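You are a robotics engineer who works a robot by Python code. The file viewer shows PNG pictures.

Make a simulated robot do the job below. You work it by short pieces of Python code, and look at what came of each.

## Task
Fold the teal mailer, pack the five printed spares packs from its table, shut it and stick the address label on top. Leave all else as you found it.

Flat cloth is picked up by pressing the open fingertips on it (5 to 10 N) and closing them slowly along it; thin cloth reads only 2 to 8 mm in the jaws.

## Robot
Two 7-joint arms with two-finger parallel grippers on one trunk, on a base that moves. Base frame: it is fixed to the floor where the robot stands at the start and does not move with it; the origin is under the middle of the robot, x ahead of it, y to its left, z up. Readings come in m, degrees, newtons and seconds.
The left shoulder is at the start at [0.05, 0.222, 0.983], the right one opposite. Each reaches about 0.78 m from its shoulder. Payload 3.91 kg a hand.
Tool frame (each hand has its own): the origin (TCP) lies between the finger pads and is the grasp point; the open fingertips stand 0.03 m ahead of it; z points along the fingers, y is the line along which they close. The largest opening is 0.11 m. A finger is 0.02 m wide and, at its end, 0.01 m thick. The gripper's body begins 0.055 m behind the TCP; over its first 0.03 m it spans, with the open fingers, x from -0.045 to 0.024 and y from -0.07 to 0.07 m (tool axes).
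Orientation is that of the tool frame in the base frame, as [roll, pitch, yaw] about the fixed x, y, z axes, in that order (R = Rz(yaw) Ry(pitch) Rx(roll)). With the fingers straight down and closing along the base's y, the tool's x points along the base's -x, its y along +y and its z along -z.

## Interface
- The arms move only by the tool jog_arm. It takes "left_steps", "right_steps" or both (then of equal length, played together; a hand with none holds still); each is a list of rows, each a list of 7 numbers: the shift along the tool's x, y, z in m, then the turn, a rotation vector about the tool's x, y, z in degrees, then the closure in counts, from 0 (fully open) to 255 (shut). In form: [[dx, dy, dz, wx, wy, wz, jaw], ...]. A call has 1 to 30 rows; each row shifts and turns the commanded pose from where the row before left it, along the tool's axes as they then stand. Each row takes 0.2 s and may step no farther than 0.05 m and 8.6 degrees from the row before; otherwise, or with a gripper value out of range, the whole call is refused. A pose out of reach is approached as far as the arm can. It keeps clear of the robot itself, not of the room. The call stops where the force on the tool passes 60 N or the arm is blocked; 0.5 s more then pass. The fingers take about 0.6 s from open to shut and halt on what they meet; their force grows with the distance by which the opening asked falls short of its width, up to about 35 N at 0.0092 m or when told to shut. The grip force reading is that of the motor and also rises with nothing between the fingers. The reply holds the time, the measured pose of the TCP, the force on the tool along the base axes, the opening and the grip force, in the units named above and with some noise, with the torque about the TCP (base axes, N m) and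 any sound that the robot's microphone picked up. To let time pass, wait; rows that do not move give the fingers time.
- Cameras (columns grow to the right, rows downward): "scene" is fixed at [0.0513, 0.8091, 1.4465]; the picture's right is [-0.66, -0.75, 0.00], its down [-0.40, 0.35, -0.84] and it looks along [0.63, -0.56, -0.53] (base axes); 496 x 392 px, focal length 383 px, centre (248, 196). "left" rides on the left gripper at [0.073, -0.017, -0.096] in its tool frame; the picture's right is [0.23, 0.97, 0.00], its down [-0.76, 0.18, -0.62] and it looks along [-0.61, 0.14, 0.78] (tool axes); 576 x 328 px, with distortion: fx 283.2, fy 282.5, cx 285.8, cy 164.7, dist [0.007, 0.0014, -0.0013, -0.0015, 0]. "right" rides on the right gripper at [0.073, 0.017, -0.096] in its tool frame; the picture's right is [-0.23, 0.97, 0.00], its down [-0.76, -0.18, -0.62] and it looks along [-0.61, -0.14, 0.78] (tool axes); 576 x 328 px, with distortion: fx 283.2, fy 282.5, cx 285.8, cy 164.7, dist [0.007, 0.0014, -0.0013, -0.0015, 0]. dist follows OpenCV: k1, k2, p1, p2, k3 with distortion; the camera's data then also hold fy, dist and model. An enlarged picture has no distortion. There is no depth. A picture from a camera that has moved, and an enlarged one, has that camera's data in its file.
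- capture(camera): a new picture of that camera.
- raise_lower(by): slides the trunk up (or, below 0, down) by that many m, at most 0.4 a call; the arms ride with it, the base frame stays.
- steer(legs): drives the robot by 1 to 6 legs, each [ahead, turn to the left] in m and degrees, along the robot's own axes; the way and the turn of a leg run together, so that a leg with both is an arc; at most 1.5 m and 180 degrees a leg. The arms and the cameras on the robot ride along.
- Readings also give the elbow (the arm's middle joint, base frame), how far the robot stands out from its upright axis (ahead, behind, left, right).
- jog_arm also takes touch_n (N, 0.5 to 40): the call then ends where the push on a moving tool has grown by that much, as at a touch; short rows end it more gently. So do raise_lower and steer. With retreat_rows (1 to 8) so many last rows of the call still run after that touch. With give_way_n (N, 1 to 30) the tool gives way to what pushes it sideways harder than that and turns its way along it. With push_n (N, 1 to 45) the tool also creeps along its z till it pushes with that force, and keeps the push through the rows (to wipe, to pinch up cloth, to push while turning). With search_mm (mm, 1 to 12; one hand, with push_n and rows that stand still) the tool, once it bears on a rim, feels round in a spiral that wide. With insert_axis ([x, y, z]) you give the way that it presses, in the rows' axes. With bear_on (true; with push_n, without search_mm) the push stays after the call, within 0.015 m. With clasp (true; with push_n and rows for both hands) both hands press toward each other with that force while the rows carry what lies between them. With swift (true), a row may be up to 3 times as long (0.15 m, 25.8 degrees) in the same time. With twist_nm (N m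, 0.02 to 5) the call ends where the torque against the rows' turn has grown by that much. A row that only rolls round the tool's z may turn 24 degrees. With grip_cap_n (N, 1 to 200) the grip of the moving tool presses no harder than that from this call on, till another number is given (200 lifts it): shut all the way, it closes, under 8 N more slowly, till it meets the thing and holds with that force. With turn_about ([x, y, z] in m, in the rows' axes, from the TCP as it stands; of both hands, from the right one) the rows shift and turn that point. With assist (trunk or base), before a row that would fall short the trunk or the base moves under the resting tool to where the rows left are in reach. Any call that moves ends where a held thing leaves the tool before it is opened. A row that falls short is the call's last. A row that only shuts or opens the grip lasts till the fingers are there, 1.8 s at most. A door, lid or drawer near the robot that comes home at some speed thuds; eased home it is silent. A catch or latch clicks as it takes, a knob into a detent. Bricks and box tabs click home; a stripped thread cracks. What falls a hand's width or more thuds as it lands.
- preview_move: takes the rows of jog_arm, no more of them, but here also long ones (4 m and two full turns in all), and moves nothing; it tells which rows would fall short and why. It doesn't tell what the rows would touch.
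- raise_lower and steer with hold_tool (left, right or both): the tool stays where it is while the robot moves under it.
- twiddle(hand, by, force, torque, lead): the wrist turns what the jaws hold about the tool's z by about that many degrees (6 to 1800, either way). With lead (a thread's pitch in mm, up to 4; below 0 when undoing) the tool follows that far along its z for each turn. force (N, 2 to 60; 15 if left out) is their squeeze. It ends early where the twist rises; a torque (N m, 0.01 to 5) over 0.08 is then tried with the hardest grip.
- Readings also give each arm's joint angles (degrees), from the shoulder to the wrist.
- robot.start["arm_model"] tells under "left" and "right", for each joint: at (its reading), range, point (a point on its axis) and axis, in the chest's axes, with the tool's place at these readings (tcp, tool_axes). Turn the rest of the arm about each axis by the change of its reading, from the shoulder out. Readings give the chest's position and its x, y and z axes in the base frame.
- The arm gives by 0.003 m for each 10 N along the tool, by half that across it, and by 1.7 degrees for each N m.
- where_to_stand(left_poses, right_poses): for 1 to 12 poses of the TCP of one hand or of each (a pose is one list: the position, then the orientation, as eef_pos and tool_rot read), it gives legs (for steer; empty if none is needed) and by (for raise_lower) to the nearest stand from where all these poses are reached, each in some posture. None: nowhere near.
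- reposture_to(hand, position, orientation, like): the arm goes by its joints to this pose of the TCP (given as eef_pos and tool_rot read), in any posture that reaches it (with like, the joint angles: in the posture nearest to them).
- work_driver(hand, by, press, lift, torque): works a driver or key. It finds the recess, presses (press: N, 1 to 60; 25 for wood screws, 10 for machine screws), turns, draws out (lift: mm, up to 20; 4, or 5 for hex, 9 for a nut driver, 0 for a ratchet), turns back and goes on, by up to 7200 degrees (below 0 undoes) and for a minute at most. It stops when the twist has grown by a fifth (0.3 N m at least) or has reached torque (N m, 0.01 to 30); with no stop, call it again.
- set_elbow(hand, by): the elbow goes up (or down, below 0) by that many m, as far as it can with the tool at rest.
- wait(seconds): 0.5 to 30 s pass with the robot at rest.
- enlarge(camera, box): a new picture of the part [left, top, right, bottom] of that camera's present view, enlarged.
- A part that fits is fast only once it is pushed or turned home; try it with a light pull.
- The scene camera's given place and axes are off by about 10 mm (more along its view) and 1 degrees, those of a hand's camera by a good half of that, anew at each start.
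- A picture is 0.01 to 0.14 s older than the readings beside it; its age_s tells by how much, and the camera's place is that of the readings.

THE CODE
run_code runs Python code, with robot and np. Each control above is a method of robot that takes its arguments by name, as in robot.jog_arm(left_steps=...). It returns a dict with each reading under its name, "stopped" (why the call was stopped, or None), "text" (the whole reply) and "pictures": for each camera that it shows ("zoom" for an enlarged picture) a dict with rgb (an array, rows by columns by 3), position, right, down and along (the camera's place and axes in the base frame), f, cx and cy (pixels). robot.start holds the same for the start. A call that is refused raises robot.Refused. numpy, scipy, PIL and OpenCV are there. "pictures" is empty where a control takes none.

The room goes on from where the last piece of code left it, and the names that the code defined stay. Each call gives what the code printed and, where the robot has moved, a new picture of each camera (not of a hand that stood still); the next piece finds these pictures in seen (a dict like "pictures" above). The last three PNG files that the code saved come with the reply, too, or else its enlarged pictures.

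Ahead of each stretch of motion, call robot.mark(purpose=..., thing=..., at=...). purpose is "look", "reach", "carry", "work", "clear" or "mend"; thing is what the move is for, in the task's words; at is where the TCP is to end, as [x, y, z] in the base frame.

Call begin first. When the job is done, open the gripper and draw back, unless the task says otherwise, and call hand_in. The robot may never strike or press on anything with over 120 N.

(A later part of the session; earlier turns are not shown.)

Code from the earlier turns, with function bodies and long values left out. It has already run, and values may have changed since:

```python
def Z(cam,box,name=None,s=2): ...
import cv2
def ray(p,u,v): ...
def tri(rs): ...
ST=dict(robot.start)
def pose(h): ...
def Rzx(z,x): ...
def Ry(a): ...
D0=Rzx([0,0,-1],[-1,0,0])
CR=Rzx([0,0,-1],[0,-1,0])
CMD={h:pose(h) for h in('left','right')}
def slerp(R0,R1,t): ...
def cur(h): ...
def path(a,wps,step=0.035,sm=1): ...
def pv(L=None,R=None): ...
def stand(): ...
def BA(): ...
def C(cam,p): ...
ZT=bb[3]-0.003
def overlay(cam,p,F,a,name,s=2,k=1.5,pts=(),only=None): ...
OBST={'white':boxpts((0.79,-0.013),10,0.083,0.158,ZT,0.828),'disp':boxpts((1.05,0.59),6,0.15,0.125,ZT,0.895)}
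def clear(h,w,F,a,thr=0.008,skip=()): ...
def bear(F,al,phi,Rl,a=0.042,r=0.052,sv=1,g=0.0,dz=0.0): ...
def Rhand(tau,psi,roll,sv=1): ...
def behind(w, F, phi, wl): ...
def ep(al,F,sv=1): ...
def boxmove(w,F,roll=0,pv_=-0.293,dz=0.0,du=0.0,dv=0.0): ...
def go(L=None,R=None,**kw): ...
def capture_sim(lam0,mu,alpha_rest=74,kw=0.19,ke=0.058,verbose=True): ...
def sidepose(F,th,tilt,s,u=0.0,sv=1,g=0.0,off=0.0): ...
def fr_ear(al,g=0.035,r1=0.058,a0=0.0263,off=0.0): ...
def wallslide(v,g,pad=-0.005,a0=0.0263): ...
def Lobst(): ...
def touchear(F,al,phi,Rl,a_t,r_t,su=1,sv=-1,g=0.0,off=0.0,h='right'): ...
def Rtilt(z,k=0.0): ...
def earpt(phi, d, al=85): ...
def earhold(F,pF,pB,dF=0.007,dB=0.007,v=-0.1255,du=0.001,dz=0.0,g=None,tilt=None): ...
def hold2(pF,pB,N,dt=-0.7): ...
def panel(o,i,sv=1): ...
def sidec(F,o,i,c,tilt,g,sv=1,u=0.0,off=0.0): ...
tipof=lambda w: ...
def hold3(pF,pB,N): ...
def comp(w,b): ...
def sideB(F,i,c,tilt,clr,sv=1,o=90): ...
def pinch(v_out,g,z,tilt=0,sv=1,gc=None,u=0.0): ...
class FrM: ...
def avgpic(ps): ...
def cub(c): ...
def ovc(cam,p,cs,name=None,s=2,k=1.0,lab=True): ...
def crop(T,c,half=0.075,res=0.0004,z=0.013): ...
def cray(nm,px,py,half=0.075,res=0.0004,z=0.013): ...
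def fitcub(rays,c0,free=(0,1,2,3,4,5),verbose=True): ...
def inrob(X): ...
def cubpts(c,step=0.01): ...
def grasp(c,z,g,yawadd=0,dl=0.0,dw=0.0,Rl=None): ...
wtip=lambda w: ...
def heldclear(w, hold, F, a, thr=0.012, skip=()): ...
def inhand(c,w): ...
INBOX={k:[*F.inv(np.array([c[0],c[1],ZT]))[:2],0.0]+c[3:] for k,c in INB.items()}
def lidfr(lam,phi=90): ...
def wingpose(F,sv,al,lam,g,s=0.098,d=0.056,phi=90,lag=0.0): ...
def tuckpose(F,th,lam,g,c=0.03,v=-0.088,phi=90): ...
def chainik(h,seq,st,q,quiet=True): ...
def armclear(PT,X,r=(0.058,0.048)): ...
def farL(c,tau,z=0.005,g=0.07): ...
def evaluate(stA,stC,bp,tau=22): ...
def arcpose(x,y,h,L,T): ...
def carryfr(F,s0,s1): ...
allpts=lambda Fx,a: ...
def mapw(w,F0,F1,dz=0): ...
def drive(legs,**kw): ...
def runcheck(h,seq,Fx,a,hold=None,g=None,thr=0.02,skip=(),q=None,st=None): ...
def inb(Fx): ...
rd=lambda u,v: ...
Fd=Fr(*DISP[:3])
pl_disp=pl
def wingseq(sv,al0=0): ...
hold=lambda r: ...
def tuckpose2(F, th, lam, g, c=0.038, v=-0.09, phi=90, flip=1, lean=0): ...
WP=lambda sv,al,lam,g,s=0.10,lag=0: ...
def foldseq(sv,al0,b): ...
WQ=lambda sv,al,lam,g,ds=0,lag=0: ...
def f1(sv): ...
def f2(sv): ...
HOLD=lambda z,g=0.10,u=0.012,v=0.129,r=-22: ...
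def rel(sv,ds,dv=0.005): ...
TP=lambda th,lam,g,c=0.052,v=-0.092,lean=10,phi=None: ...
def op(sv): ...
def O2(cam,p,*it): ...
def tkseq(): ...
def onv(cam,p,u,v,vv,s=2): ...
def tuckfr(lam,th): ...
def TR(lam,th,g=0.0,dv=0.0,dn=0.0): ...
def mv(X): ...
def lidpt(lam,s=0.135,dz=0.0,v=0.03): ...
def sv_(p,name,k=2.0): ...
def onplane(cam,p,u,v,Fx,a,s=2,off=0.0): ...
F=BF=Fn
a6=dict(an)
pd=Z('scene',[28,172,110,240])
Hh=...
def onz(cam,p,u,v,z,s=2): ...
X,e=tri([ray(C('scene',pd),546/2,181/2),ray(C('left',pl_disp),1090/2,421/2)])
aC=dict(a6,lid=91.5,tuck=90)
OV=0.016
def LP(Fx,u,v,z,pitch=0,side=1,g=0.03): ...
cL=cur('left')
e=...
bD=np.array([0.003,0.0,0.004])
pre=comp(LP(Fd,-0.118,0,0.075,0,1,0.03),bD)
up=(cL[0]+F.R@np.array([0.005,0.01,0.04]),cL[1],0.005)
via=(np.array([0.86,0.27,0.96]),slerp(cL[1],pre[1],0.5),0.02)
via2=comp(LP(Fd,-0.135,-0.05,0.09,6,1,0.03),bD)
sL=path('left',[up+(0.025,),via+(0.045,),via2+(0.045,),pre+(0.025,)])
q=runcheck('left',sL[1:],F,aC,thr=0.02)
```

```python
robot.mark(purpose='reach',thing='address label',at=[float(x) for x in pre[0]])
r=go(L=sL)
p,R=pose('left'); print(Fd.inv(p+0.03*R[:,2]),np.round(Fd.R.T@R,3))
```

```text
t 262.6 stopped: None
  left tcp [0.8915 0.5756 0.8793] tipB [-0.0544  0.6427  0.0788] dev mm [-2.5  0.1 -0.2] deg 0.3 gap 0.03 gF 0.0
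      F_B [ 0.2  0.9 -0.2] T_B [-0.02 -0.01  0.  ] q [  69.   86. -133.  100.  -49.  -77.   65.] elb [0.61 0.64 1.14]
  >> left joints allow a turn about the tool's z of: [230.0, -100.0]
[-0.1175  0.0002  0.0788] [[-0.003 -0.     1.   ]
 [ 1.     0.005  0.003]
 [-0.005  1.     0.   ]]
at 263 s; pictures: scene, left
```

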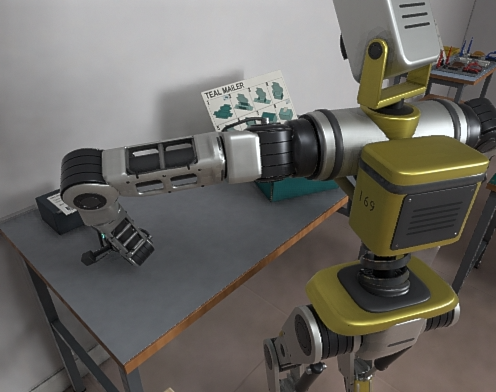

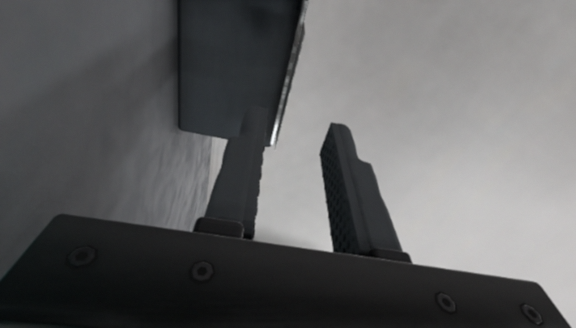

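```python
pl=seen['left']
zl=Z('left',[170,0,400,170]); 
LB=np.array([[0.03,0.038,0.075],[0.029,-0.039,0.075],[-0.087,-0.037,0.075],[-0.0865,0.039,0.075]])
im=overlay('left',zl,F,None,'a.png',k=2.2,pts=[Fd.p(*x) for x in LB]+[Fd.p(-0.0625,-0.0495,0.075),Fd.p(-0.0625,0.05,0.075),Fd.p(-0.0527,-0.059,0),Fd.p(-0.0527,-0.059,0.074)])
print(Fd.inv(C('left',zl)['position']))
zr=Z('right',[0,0,400,230]); sv_(zr,'b.png',1.8)
pz2=Z('scene',[250,165,345,215]); sv_(pz2,'c.png',1.7)
```

```text
[-0.2393  0.0749  0.0575]
at 263 s; pictures: a.png, b.png, c.png
```

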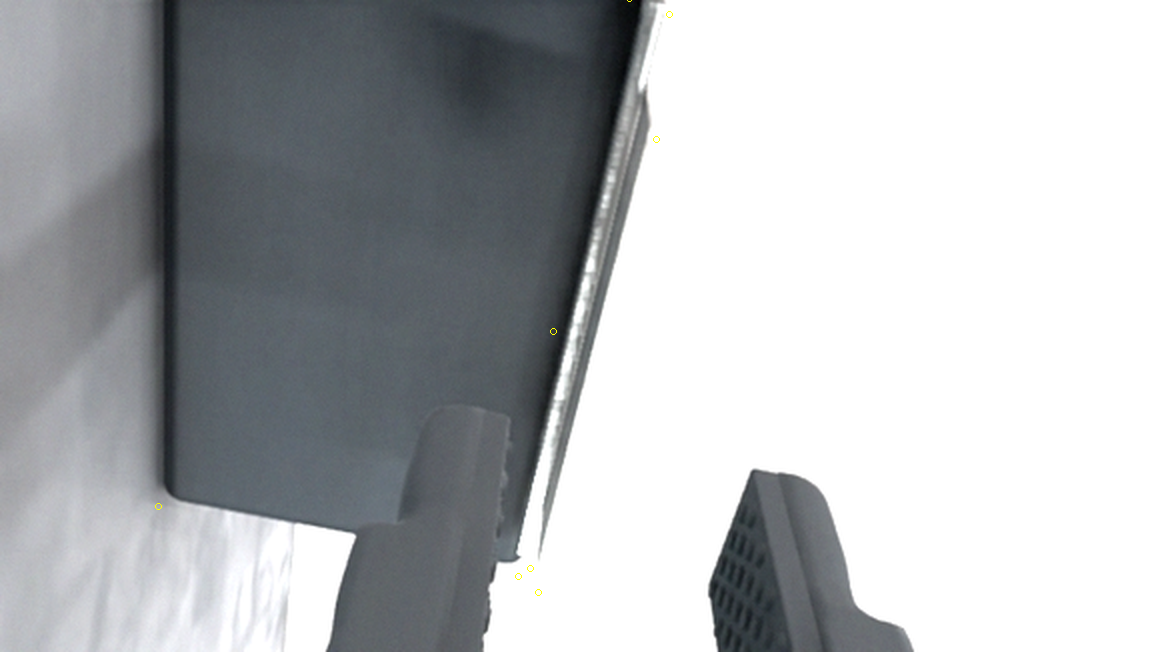

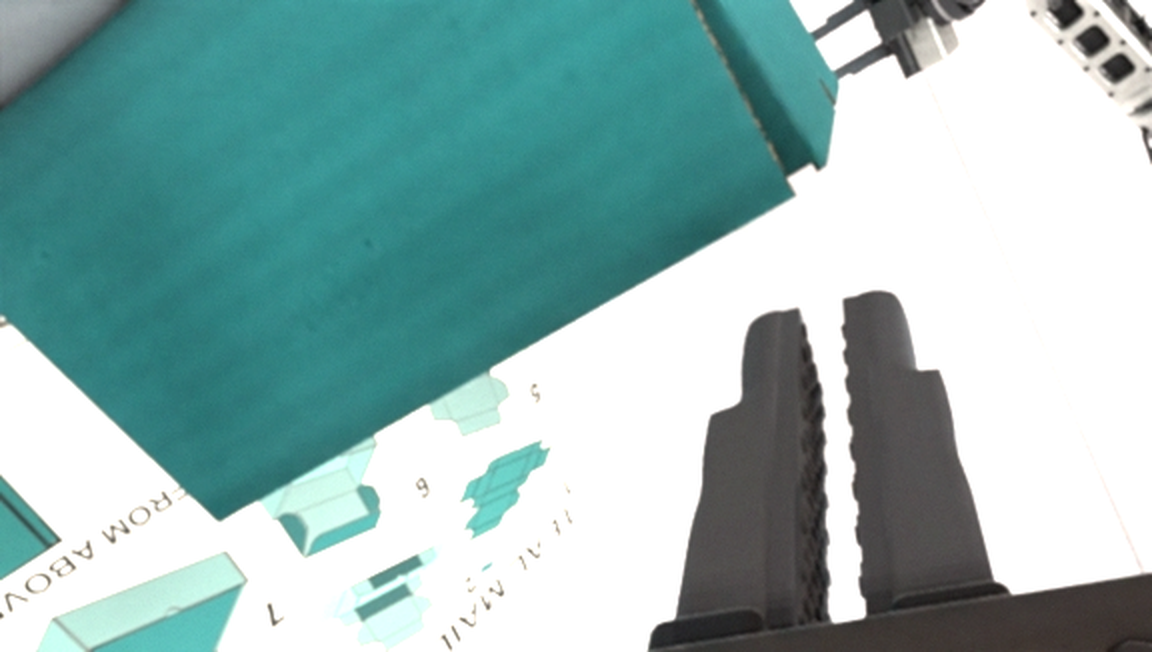

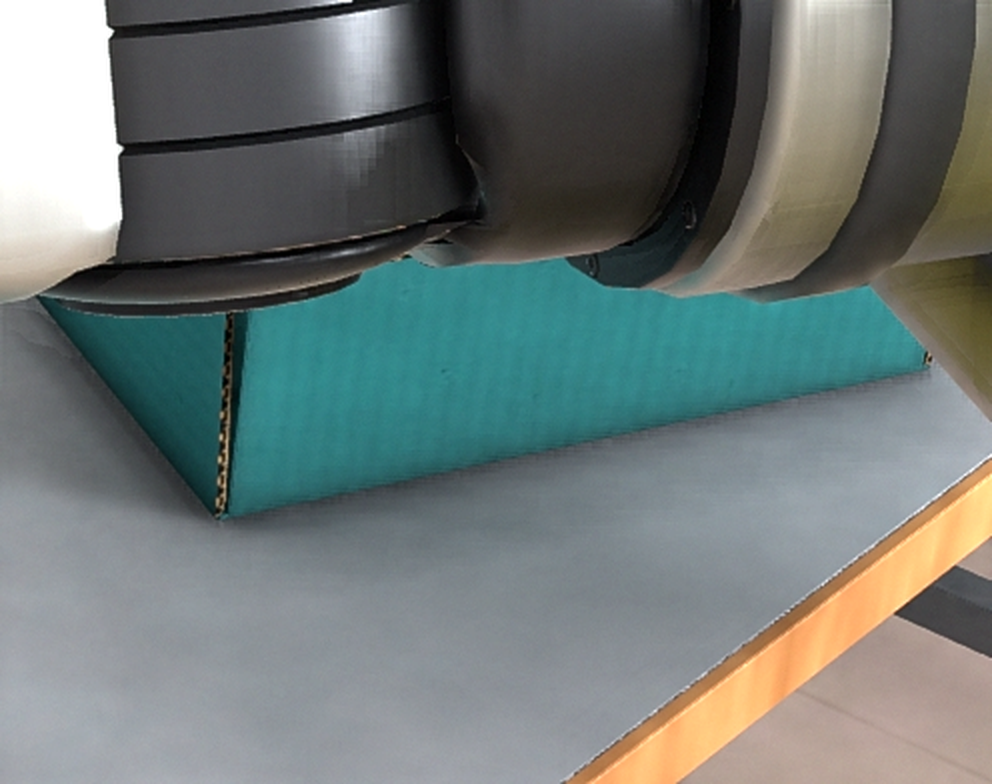

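```python
z2=Z('left',[250,100,310,160]); sv_(z2,'a.png',1.2)
z3=Z('left',[270,0,330,55]); sv_(z3,'b.png',1.2)
for nm,s,l in(('near L',(469,494),(650,124)),('near R',(783,357),(541,556)),('disp bottom R',(849,518),(168,497)),('bar R',(776,302),(525,555))):
    X,e=tri([ray(C('scene',pd),s[0]/2,s[1]/2),ray(C('left',zl),l[0]/2,l[1]/2)]); print(nm,np.round(Fd.inv(X),4),np.round(e,4))
for nm,l,vv in(('near L',(650,124),0.039),('near R',(541,556),-0.037)):
    o,d=ray(C('left',zl),l[0]/2,l[1]/2); o=Fd.inv(o); d=Fd.R.T@d; print(nm,o+d*(vv-o[1])/d[1], o+d*(-0.087-o[0])/d[0])
```

```text
near L [-0.0849  0.0394  0.074 ] [0.001 0.001]
near R [-0.0823 -0.0361  0.0737] [0.0031 0.0031]
disp bottom R [-0.0518 -0.0579  0.0011] [0.001 0.001]
bar R [-0.0606 -0.0491  0.0733] [0.001 0.001]
near L [-0.0791  0.039   0.0744] [-0.087   0.0408  0.0736]
near R [-0.0758 -0.037   0.0751] [-0.087  -0.0293  0.0739]
at 263 s; pictures: a.png, b.png
```

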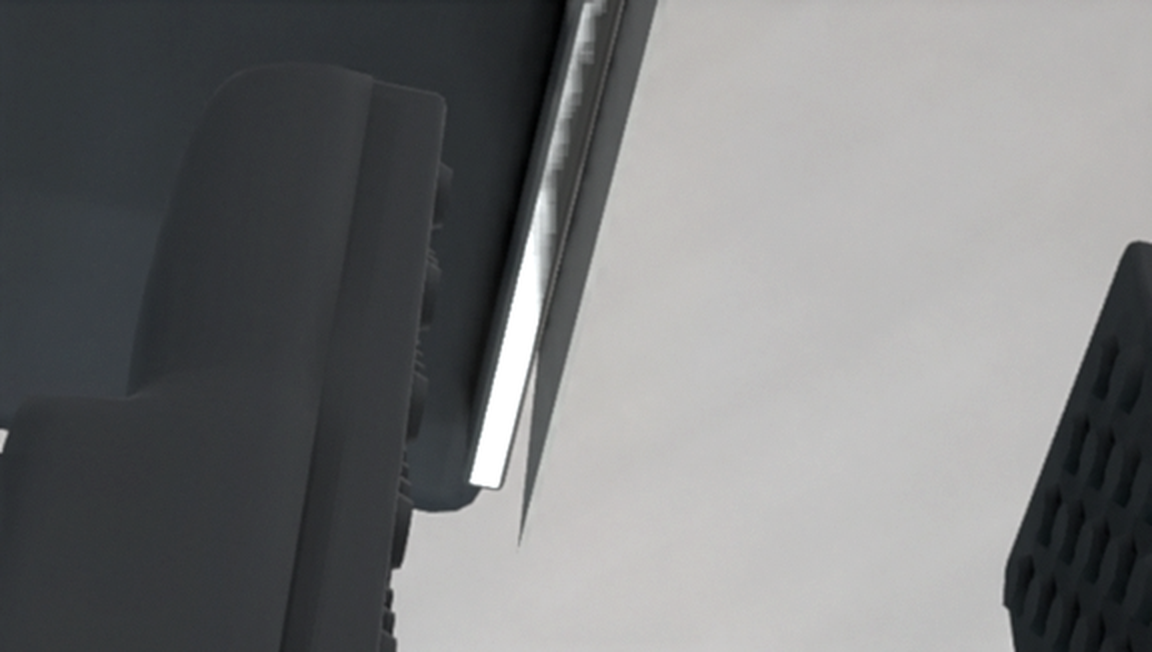

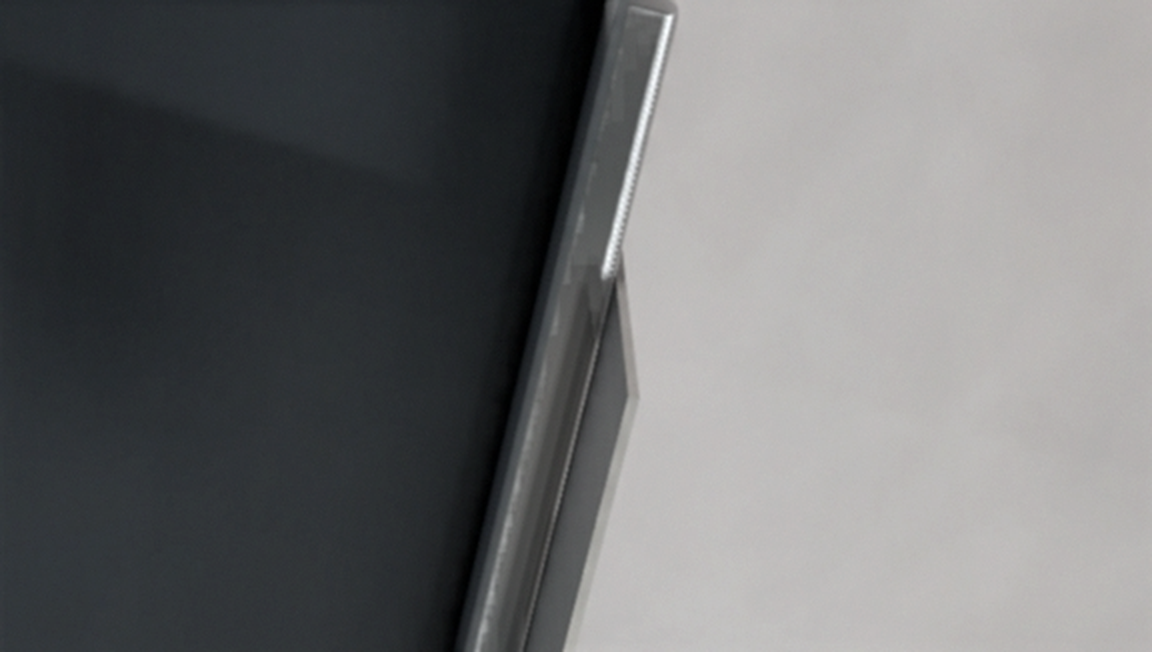

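```python
c=cur('left'); p,R=pose('left'); t0=Fd.inv(p+0.03*R[:,2])
gr=(c[0]+Fd.R@(np.array([-0.068,0.001,0.0748])-t0),c[1],0.02)
m=(c[0]+Fd.R@np.array([0.02,0.0005,-0.0035]),c[1],0.026)
sL=[m,((m[0]+gr[0])/2+[0,0,-0.0003],c[1],0.022),gr]
robot.mark(purpose='reach',thing='address label',at=[float(x) for x in gr[0]])
r=go(L=sL)
p,R=pose('left'); print(Fd.inv(p+0.03*R[:,2]),np.round(Fd.R.T@R,3))
zl=Z('left',[200,0,380,170]); overlay('left',zl,F,None,'a.png',k=1.8,pts=[p+R@np.array([x,0,z]) for x in(0.01,0.038,-0.038) for z in(0.03,0.013)])
```

```text
t 263.6 stopped: None
  left tcp [0.9403 0.5821 0.875 ] tipB [-0.0105  0.6649  0.0746] dev mm [-2.8 -0.4 -0.4] deg 0.2 gap 0.0202 gF 0.1
      F_B [ 0.6 -0.4  0. ] T_B [ 0.03 -0.02  0.  ] q [  66.   82. -126.   90.  -47.  -70.   68.] elb [0.63 0.63 1.12]
  >> left joints allow a turn about the tool's z of: [240.0, -100.0]
[-0.0683  0.0004  0.0746] [[-0.001 -0.003  1.   ]
 [ 1.     0.002  0.001]
 [-0.002  1.     0.003]]
at 264 s; pictures: scene, left, a.png
```

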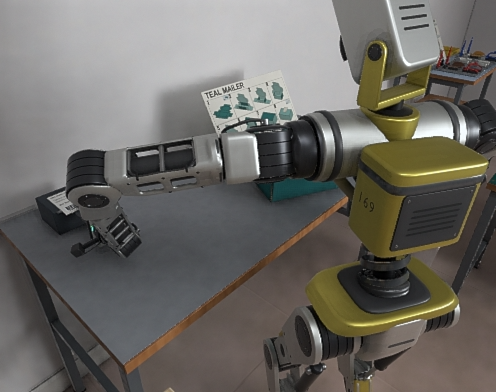

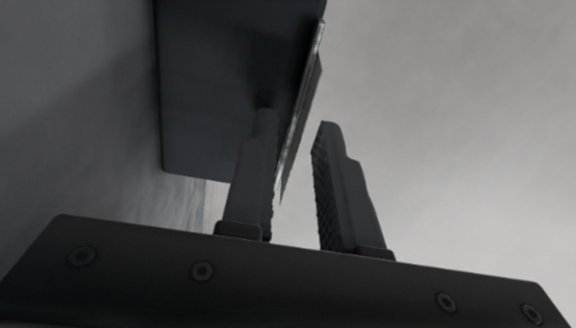

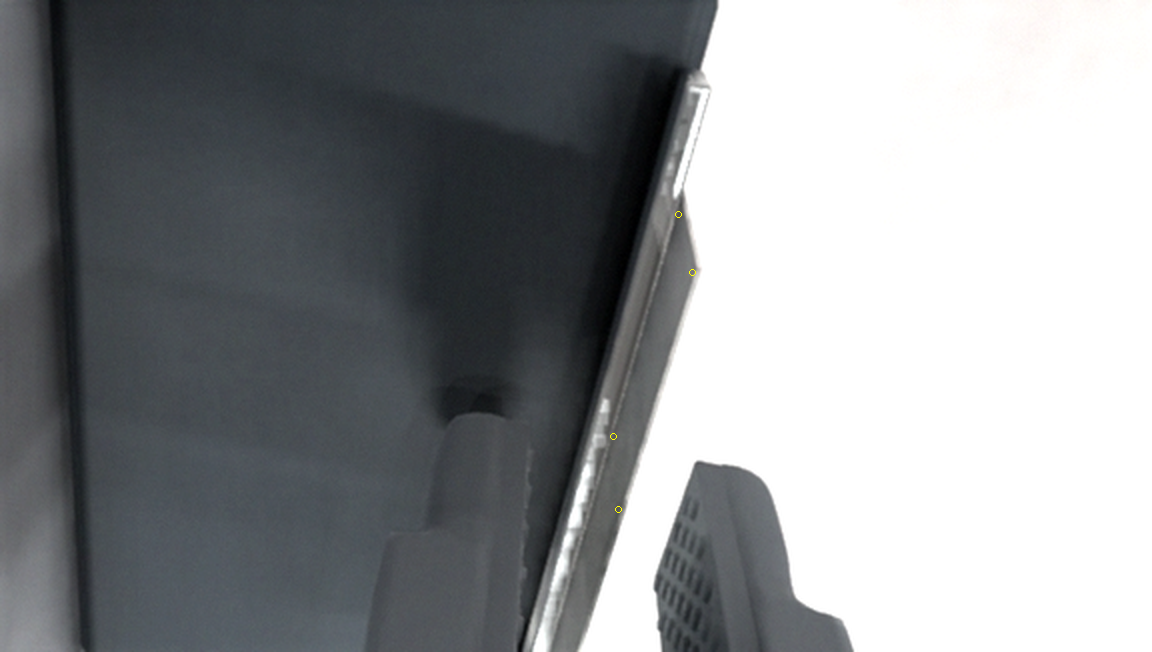

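```python
c=cur('left'); g0=(c[0]+[0,0,0.0004],c[1],0.0)
robot.mark(purpose='reach',thing='address label',at=[float(x) for x in g0[0]])
r=go(L=[g0]*4,grip_cap_n=25)
pull=[(g0[0]+Fd.R@np.array(d),c[1],0.0) for d in((-0.006,0,0.001),(-0.014,0,0.004),(-0.024,0,0.01),(-0.034,0,0.018))]
robot.mark(purpose='work',thing='address label',at=[float(x) for x in pull[-1][0]])
r=go(L=pull,touch_n=8); print(r.get('heard'))
zl=Z('left',[150,0,450,200]); sv_(zl,'a.png',1.8)
pd2=Z('scene',[28,172,130,250]); sv_(pd2,'b.png',1.5)
```

```text
t 265.1 stopped: None
  left tcp [0.9395 0.5816 0.8738] tipB [-0.0111  0.6642  0.0735] dev mm [-3.6 -0.9 -2. ] deg 0.4 gap 0.0001 gF 14.7
      F_B [ 0.2 -0.2  2.5] T_B [ 0.06 -0.1   0.01] q [  66.   82. -127.   90.  -47.  -70.   68.] elb [0.63 0.63 1.12]
  >> left joints allow a turn about the tool's z of: [240.0, -100.0]
t 266.1 stopped: stopped in row 2 (left hand): the force on the tool changed by as much as was asked; the commanded pose now lies on the row's line, as far along as the tool got
  left tcp [0.939  0.5823 0.8747] tipB [-0.0118  0.6647  0.0745] dev mm [ 29.7   4.1 -19.1] deg 0.5 gap 0.0001 gF 15.5
      F_B [ 0.2 -1.4  2.5] T_B [ 0.05 -0.07  0.01] q [  66.   82. -126.   90.  -47.  -70.   68.] elb [0.63 0.63 1.12]
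  >> left joints allow a turn about the tool's z of: [240.0, -100.0] | stopped in row 2 (left hand): the force on the tool changed by as much as was asked; the commanded pose now lies on the row's line, as far along as the tool got
None
at 266 s; pictures: scene, left, a.png, b.png
```

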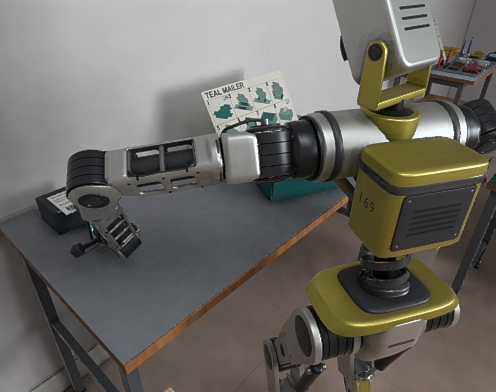

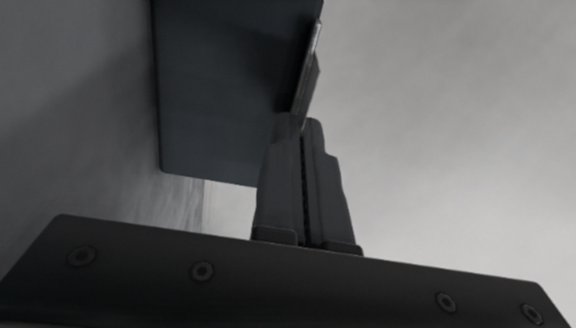

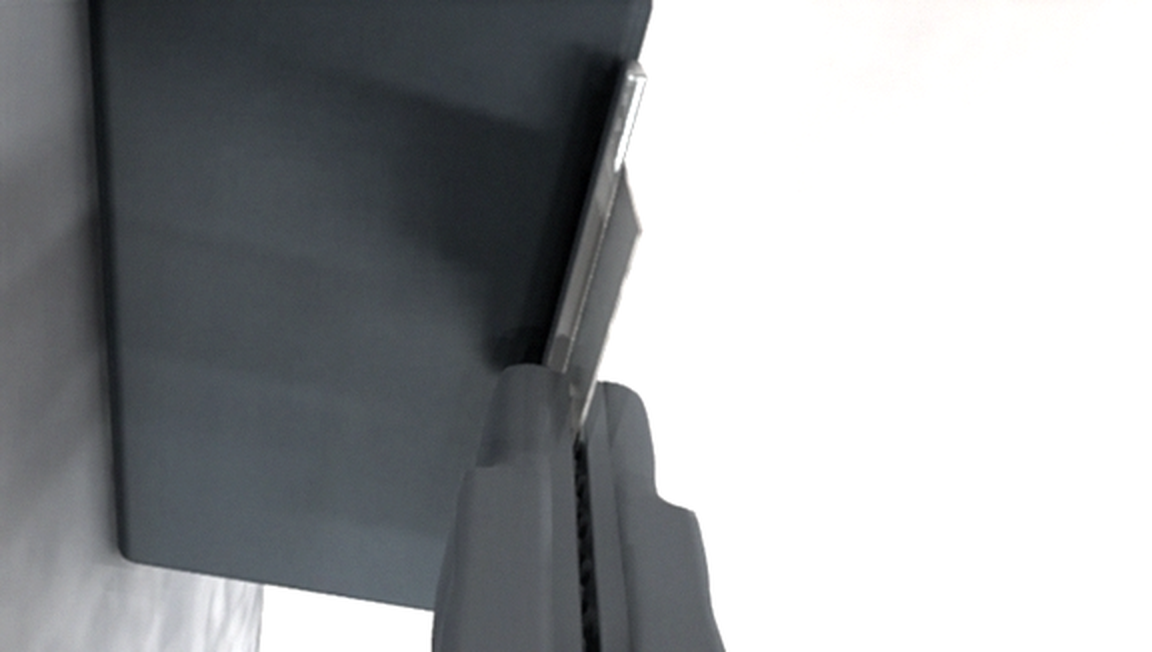

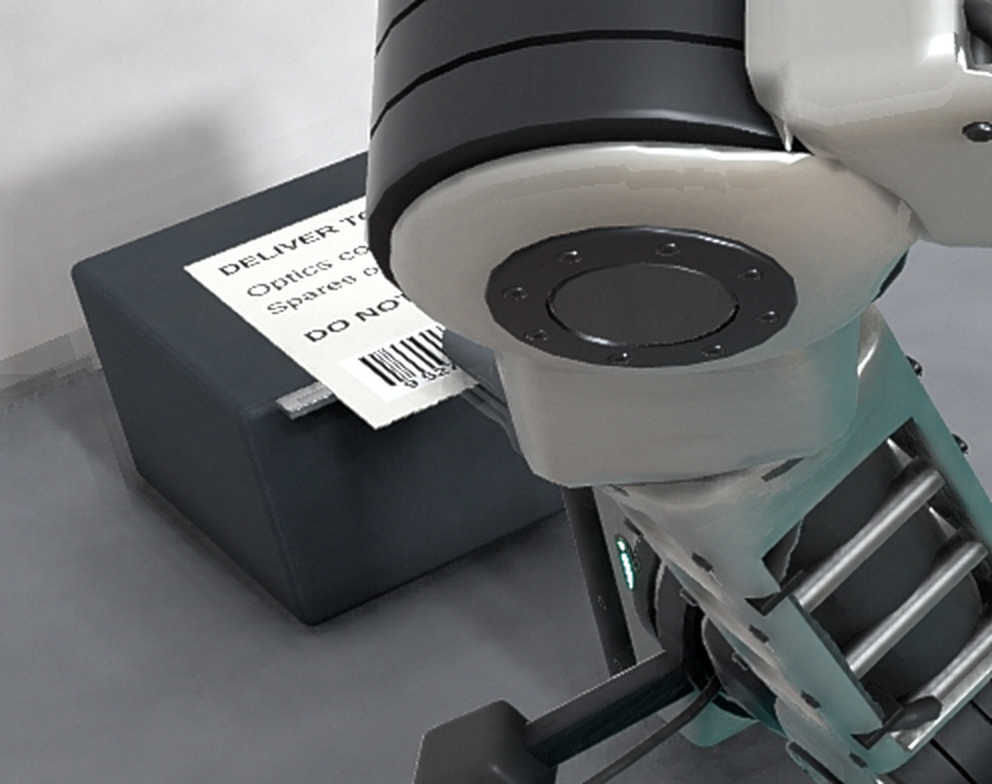

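```python
c=cur('left')
def peel(h):
    a=np.degrees(np.arctan2(h,0.10)); Rr=Fd.R@Ry(a)@Fd.R.T; piv=Fd.p(0.03,0,0.074)
    return (piv+Rr@(c[0]-piv),Rr@c[1],0.0)
sL=[peel(h) for h in (0.003,0.006,0.010,0.014)]
print([np.round(Fd.inv(w[0]+0.03*w[1][:,2]),4) for w in sL])
robot.mark(purpose='work',thing='address label',at=[float(x) for x in sL[-1][0]])
r=go(L=sL,touch_n=10); print(r.get('heard'))
zl=Z('left',[150,0,450,200]); sv_(zl,'a.png',1.8)
pd2=Z('scene',[28,172,130,250]); sv_(pd2,'b.png',1.5)
```

```text
[array([-0.0695,  0.0008,  0.0775]), array([-0.0693,  0.0008,  0.0804]), array([-0.069 ,  0.0008,  0.0844]), array([-0.0685,  0.0008,  0.0883])]
t 267.4 stopped: None
  left tcp [0.9408 0.5838 0.8914] tipB [-0.0109  0.6666  0.0867] dev mm [ 0.5  1.3 -1.3] deg 0.7 gap 0.0001 gF 14.8
      F_B [ 0.5 -0.6  0. ] T_B [-0.01  0.01  0.01] q [  71.   90. -122.   98.  -43.  -56.   58.] elb [0.6  0.65 1.15]
  >> left joints allow a turn about the tool's z of: [230.0, -110.0]
None
at 267 s; pictures: scene, left, a.png, b.png
```

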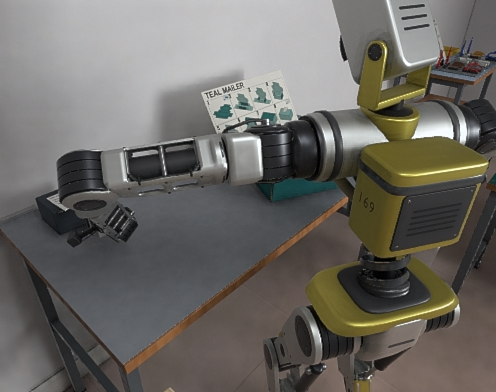

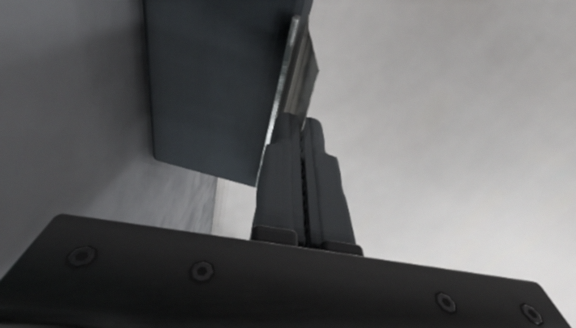

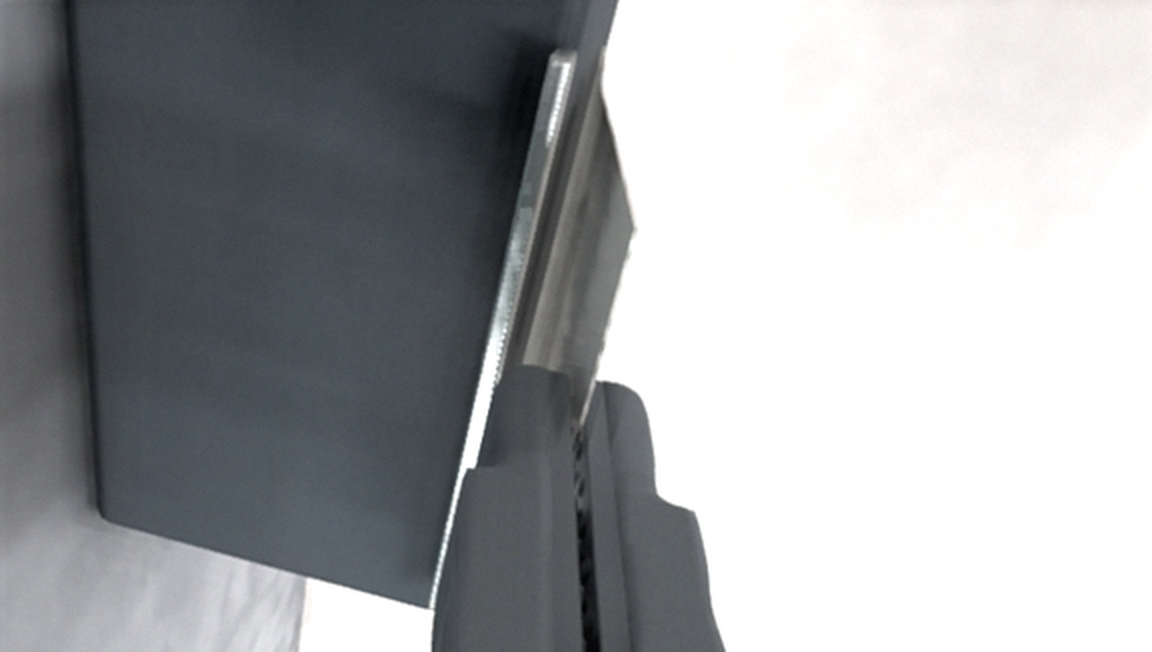

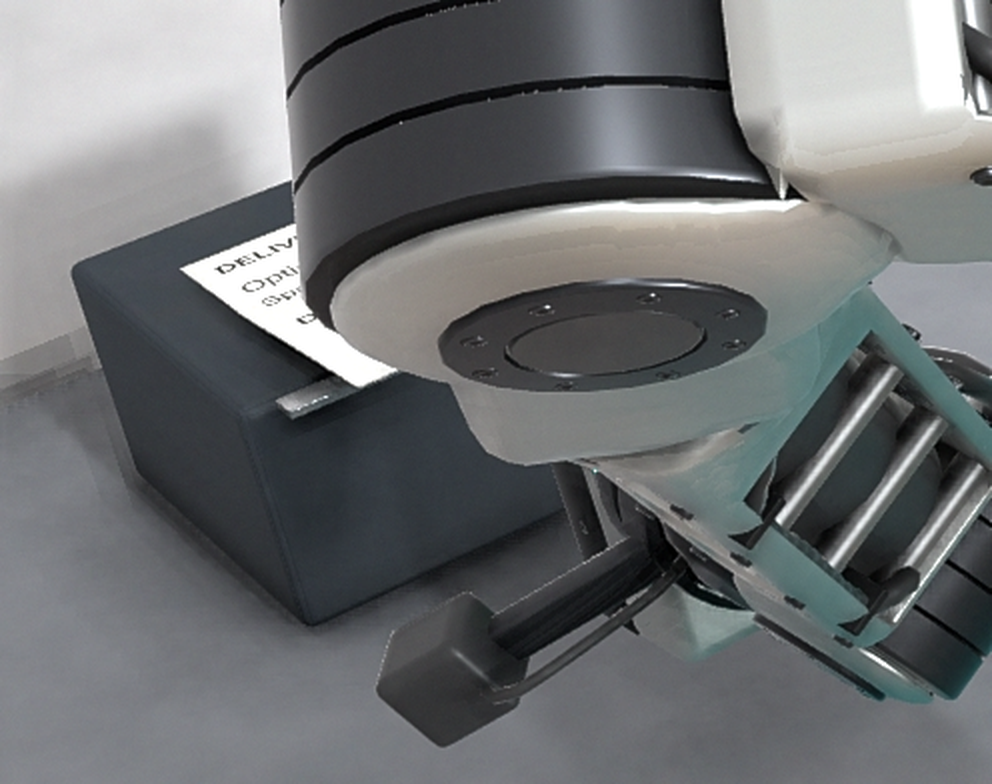

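```python
c=cur('left')
sL=[(c[0]+Fd.R@np.array(d),c[1],0.0) for d in((0.0005,0,0.008),(0,0,0.018),(-0.003,0,0.03),(-0.008,0,0.044))]
robot.mark(purpose='work',thing='address label',at=[float(x) for x in sL[-1][0]])
r=go(L=sL,touch_n=7); print(r.get('heard'))
zl=Z('left',[100,0,450,200]); sv_(zl,'a.png',1.8)
pd2=Z('scene',[28,150,130,240]); sv_(pd2,'b.png',1.5)
```

```text
t 269.6 stopped: None
  left tcp [0.9326 0.58   0.9363] tipB [-0.0174  0.6603  0.1316] dev mm [ 0.3 -1.5 -0.4] deg 0.7 gap 0.0001 gF 14.8
      F_B [ 0.4 -0.7 -0.1] T_B [0.02 0.02 0.  ] q [  73.   98. -116.  106.  -40.  -51.   49.] elb [0.56 0.67 1.16]
  >> left joints allow a turn about the tool's z of: [220.0, -130.0]
None
at 270 s; pictures: scene, left, a.png, b.png
```

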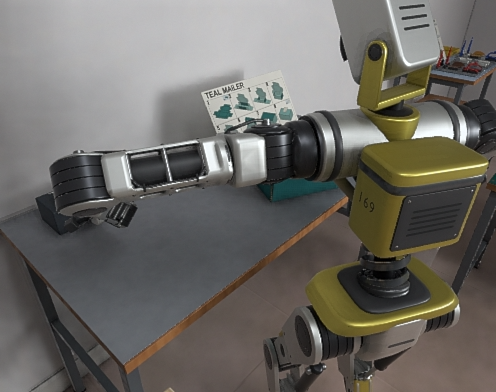

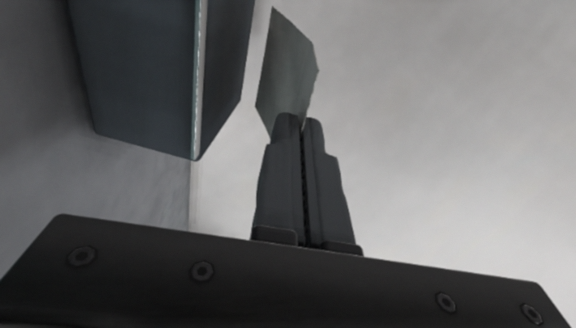

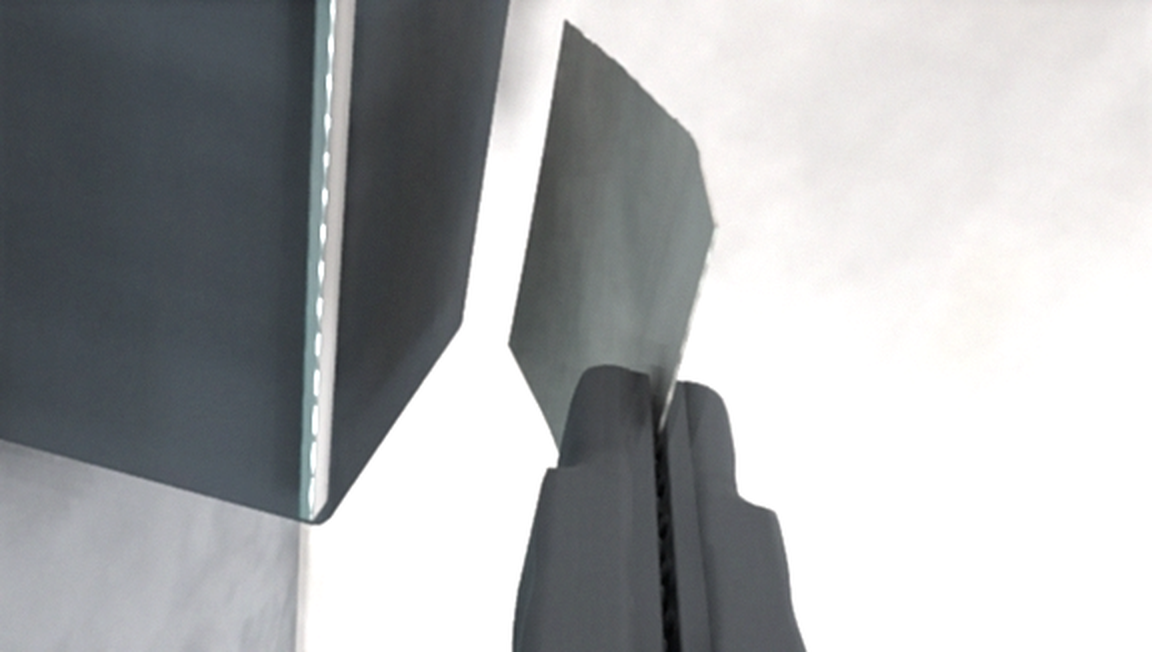

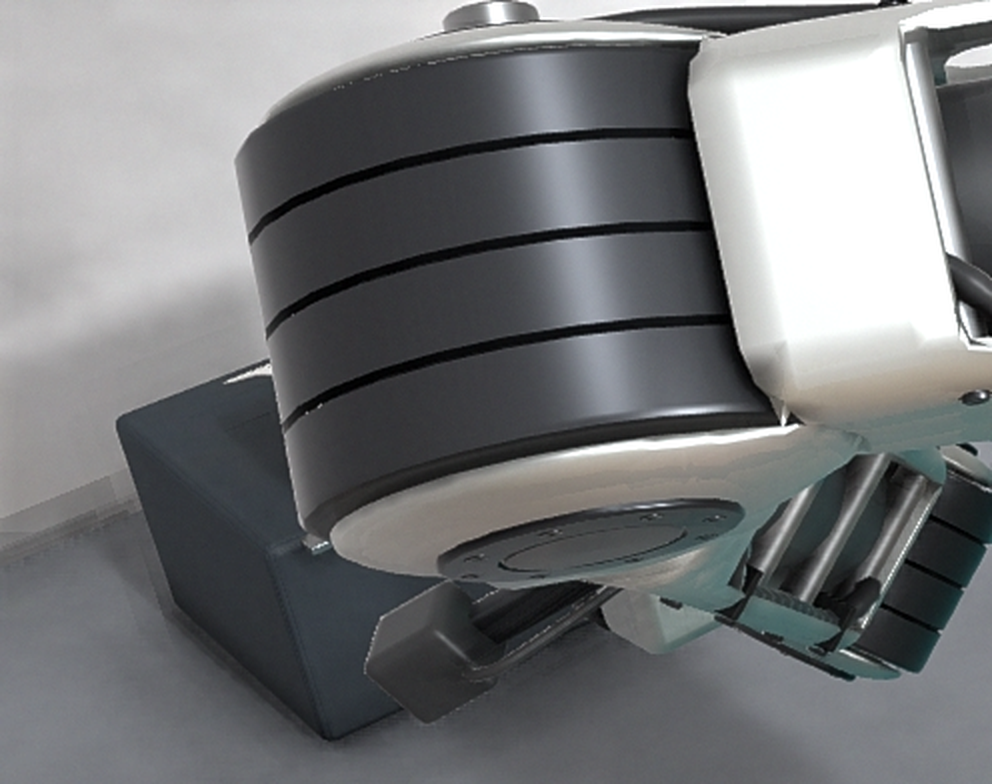

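```python
p,R=pose('left')
def intool(u,v,x,pic=zl):
    o,d=ray(C('left',pic),u/2,v/2); o=R.T@(o-p); d=R.T@d; return o+d*(x-o[0])/d[0]
for nm,u,v,x in(('near L',716,225,0.0385),('bend L',692,135,0.0385),('mid L',630,75,0.0385),('far L',566,19,0.0385),('far R',509,344,-0.0375)): print(nm,np.round(intool(u,v,x),4))
print(np.round(Fd.R.T@R,3))
X,e=tri([ray(C('left',zl),566/2,19/2),ray(C('scene',pd2),222/2,382/2)]); print(R.T@(X-p),Fd.inv(X),e)
```

```text
near L [0.0385 0.0013 0.0183]
bend L [0.0385 0.0006 0.0547]
mid L [ 0.0385 -0.0088  0.0825]
far L [ 0.0385 -0.0216  0.1155]
far R [-0.0375 -0.0217  0.1215]
[[-0.005  0.141  0.99 ]
 [ 1.     0.004  0.004]
 [-0.003  0.99  -0.141]]
[ 0.0376 -0.0218  0.1221] [0.0115 0.0373 0.0969] [np.float64(0.0002580890604854766), np.float64(0.0002580890604854352)]
at 270 s; pictures: none, as the robot has not moved
```

```python
LBL=np.array([[x,y,z] for x in np.linspace(-0.0375,0.0385,9) for y,z in((0.0,0.012),(0,0.03),(0,0.05),(-0.004,0.07),(-0.011,0.09),(-0.017,0.107),(-0.022,0.122))])
bP=np.array([0.001,0.002,0.0])
hov=comp(LP(F,-0.031,-0.02,0.132,8,1,0.0),bP)
c=cur('left')
v1=LP(F,-0.0,0.36,0.155,8,1,0.0); v1=(v1[0],slerp(c[1],hov[1],0.5),0.0)
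v2=comp(LP(F,-0.028,0.03,0.148,8,1,0.0),bP)
sL=path('left',[v1+(0.04,),v2+(0.04,),hov+(0.02,)])
wr=F.tip(np.array([0.035,-0.02,0.15]),CR,0.0)
mr=F.tip(np.array([-0.02,-0.13,0.16]),slerp(cur('right')[1],wr[1],0.6),0.003)
sR=path('right',[mr,wr],step=0.025)
print(len(sL),len(sR))
q=runcheck('left',sL,F,aC,hold=LBL,thr=0.012); print(np.round(q))
q=runcheck('right',sR,F,aC,thr=0.02); print(np.round(q))
n=len(sL)-len(sR); sR=[cur('right')]*max(0,n-2)+sR
pv(L=sL,R=sR)
```

```text
20 13
[ 0.724 -0.051  0.132] e 0.000 arm 0.122 0.296 ['pack/lid 11']
rows 20 margins [ 97.  23.  30.  11. 125.   9. 127.] d 0.27 0.417
[  49.    0.  -93.   97.  -33. -103.   -1.]
rows 13 margins [ 92.  34.  81.  52.  49.  10. 105.] d 0.436 0.513
[  78.   11.  -66.   66.   70. -105.  -46.]
20 rows: every row is in reach
at 270 s; pictures: scene
```

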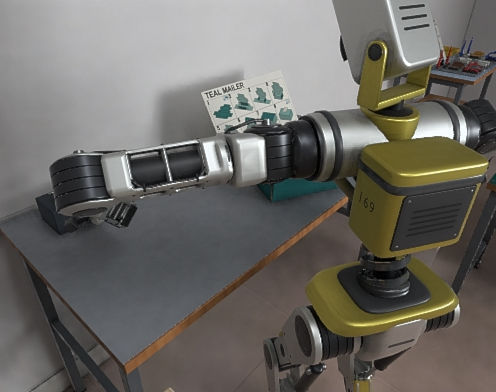

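```python
robot.mark(purpose='carry',thing='address label',at=[float(x) for x in hov[0]])
r=go(L=sL,R=sR)
```

```text
t 273.9 stopped: None
  left tcp [ 0.6968 -0.04    0.9383] tipB [-0.0308 -0.0162  0.1335] dev mm [0.4 1.5 1.7] deg 0.3 gap 0.0001 gF 14.8
      F_B [ 0.6 -1.2  0.1] T_B [-0.01  0.02  0.02] q [  61.   -1. -103.   98.  -19. -108.   11.] elb [0.68 0.25 1.01]
  right tcp [ 0.7859 -0.0769  0.9817] tipB [ 0.0359 -0.0213  0.1512] dev mm [ 0.3 -1.6  1.2] deg 0.3 gap 0.0 gF 26.7
      F_B [ 0.1 -0.1 -0.6] T_B [-0.    0.03  0.03] q [  77.   11.  -63.   66.   67. -106.  -46.] elb [ 0.52 -0.17  1.1 ]
  >> left joints allow a turn about the tool's z of: [220.0, -190.0] | right joints allow a turn about the tool's z of: [220.0, -120.0]
at 274 s; pictures: scene, right, left
```

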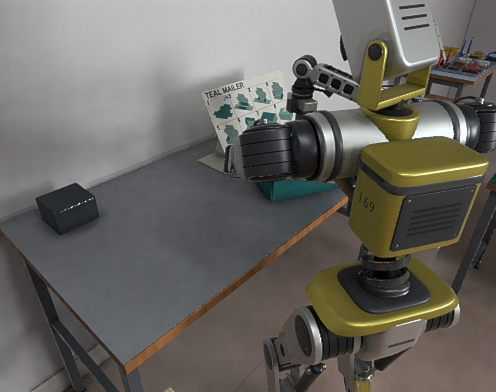

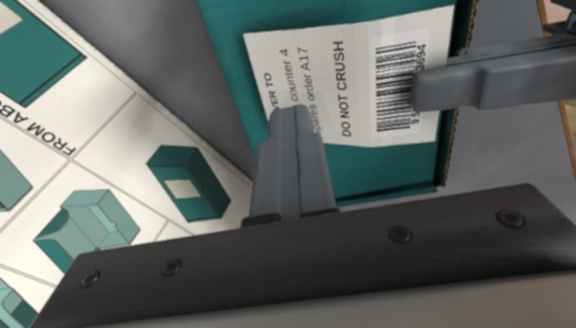

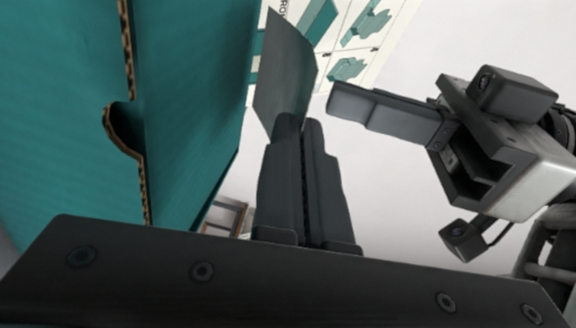

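```python
pl,pr=seen['left'],seen['right']
p,R=pose('left'); LW=LBL@R.T+p; cs=[LW[0],LW[6],LW[-7],LW[-1]]
print(np.round([F.inv(x) for x in cs],4))
only=('lid','F','oL','oR')
overlay('right',pr,F,aC,'a.png',k=1.0,only=only,pts=cs); overlay('left',pl,F,aC,'b.png',k=1.6,only=only,pts=cs)
X,e=tri([ray(C('left',pl),268,6),ray(C('right',pr),244,33)]); print('far corner?',F.inv(X),e)
X,e=tri([ray(C('left',pl),252,103),ray(C('right',pr),244,33)]); print('far corner?',F.inv(X),e)
```

```text
[[-0.0486 -0.0537  0.1362]
 [ 0.0571 -0.0537  0.0988]
 [-0.0487  0.0223  0.136 ]
 [ 0.057   0.0223  0.0985]]
far corner? [ 0.0667 -0.0171  0.0836] [np.float64(0.035367360326848375), np.float64(0.03536736032684822)]
far corner? [ 0.0562 -0.0535  0.095 ] [np.float64(0.0013582836097706364), np.float64(0.0013582836097706316)]
at 274 s; pictures: a.png, b.png
```

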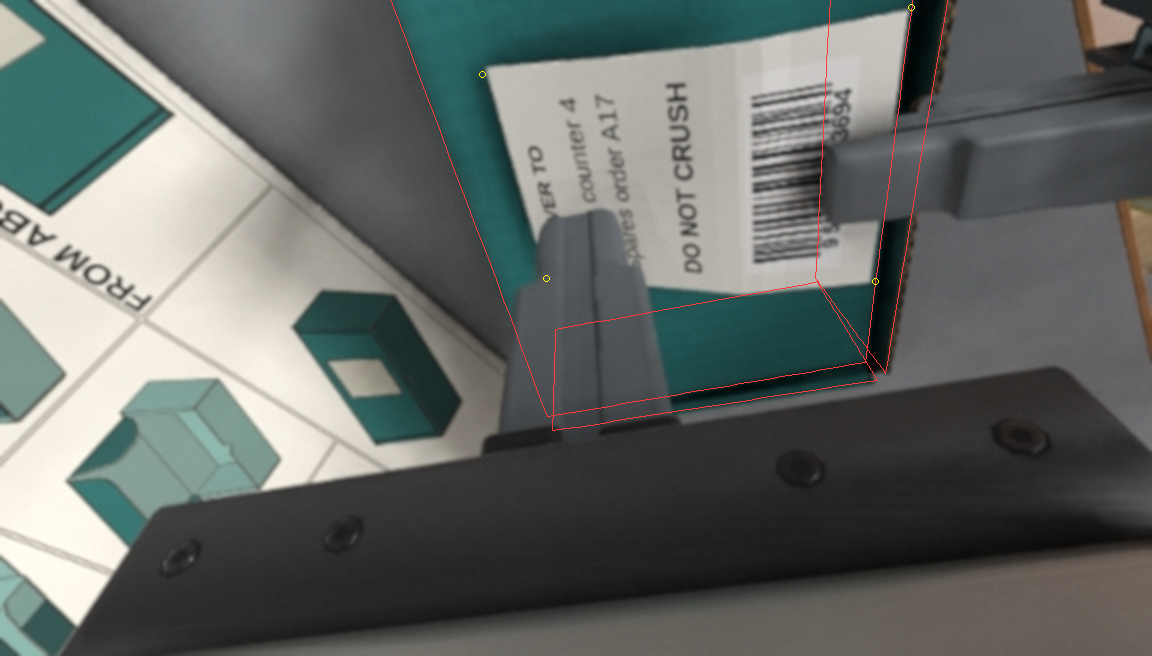

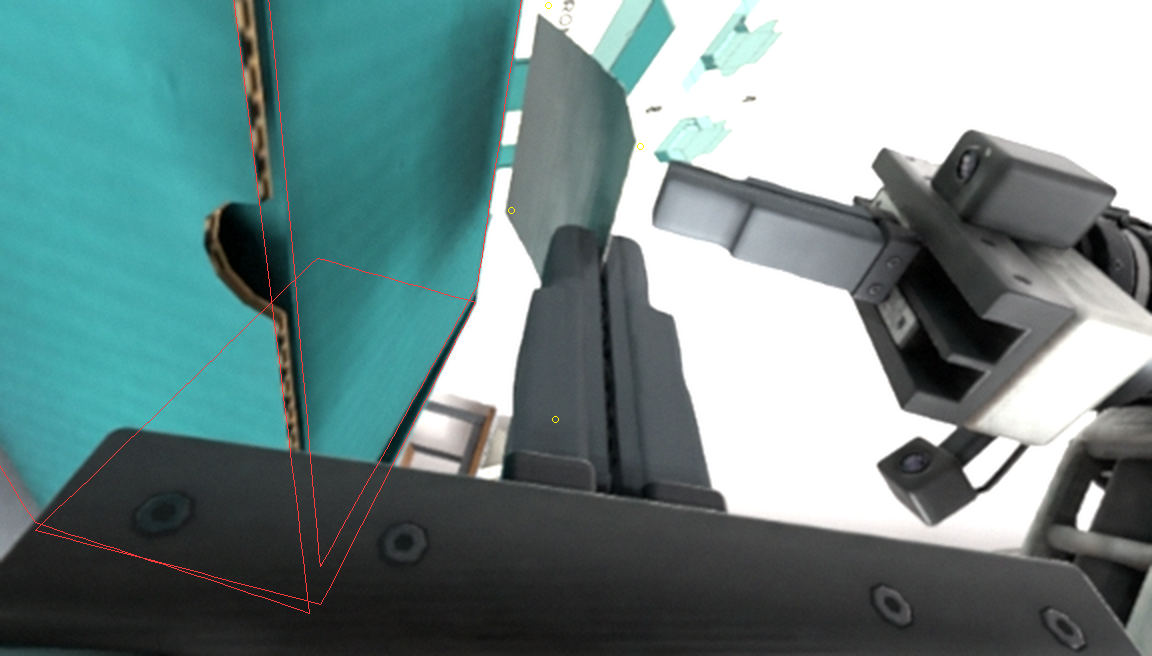

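```python
c=cur('left'); t0=F.inv(pose('left')[0]+0.03*pose('left')[1][:,2]); devL=pose('left')[0]-c[0]
def LT(u,z,pitch,g=0.0,v=-0.019): return comp(LP(F,u,v,z,pitch,1,g),-devL)
sL=[LT(-0.029,0.1255,8,v=-0.018),LT(-0.032,0.118,8),LT(-0.035,0.111,8.5),LT(-0.0368,0.105,9),LT(-0.0378,0.0995,10)]
devR=pose('right')[0]-CMD['right'][0]
def RT(u,v,z,g=0.0): return comp(F.tip(np.array([u,v,z]),CR,g),-devR)
sR=[RT(0.037,-0.02,0.142),RT(0.039,-0.019,0.131),RT(0.041,-0.019,0.12),RT(0.043,-0.019,0.109),RT(0.045,-0.019,0.099),RT(0.045,-0.019,0.091),RT(0.045,-0.019,0.086),RT(0.045,-0.019,0.082)]
print(clear('left',comp(sL[-1],devL),F,aC,0.012))
pv(L=sL,R=sR)
robot.mark(purpose='carry',thing='address label',at=[float(x) for x in sL[-1][0]])
r=go(L=sL,R=sR); print(r.get('heard'))
```

```text
['fin-/F 6.4', 'tip-/lid 4.8', 'fin-/lid 5.4', 'fin-/tuck 6.3']
8 rows: every row is in reach
t 275.7 stopped: None
  left tcp [ 0.6896 -0.0412  0.9058] tipB [-0.0374 -0.0197  0.0999] dev mm [0.6 0.7 2.3] deg 0.5 gap 0.0001 gF 14.9
      F_B [ 3.2  0.4 -1. ] T_B [ 0.09  0.02 -0.03] q [  59.   -2. -106.   94.  -19. -107.   14.] elb [0.68 0.25 1.  ]
  right tcp [ 0.7946 -0.0775  0.9152] tipB [ 0.0443 -0.019   0.0847] dev mm [-0.6 -1.4  4. ] deg 0.4 gap 0.0 gF 27.1
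      F_B [-1.4 -0.4  6.8] T_B [-0.07  0.05 -0.05] q [ 71.   9. -65.  61.  63. -98. -50.] elb [ 0.52 -0.16  1.07]
  >> left joints allow a turn about the tool's z of: [220.0, -190.0] | right joints allow a turn about the tool's z of: [240.0, -120.0]
None
at 276 s; pictures: scene, right, left
```

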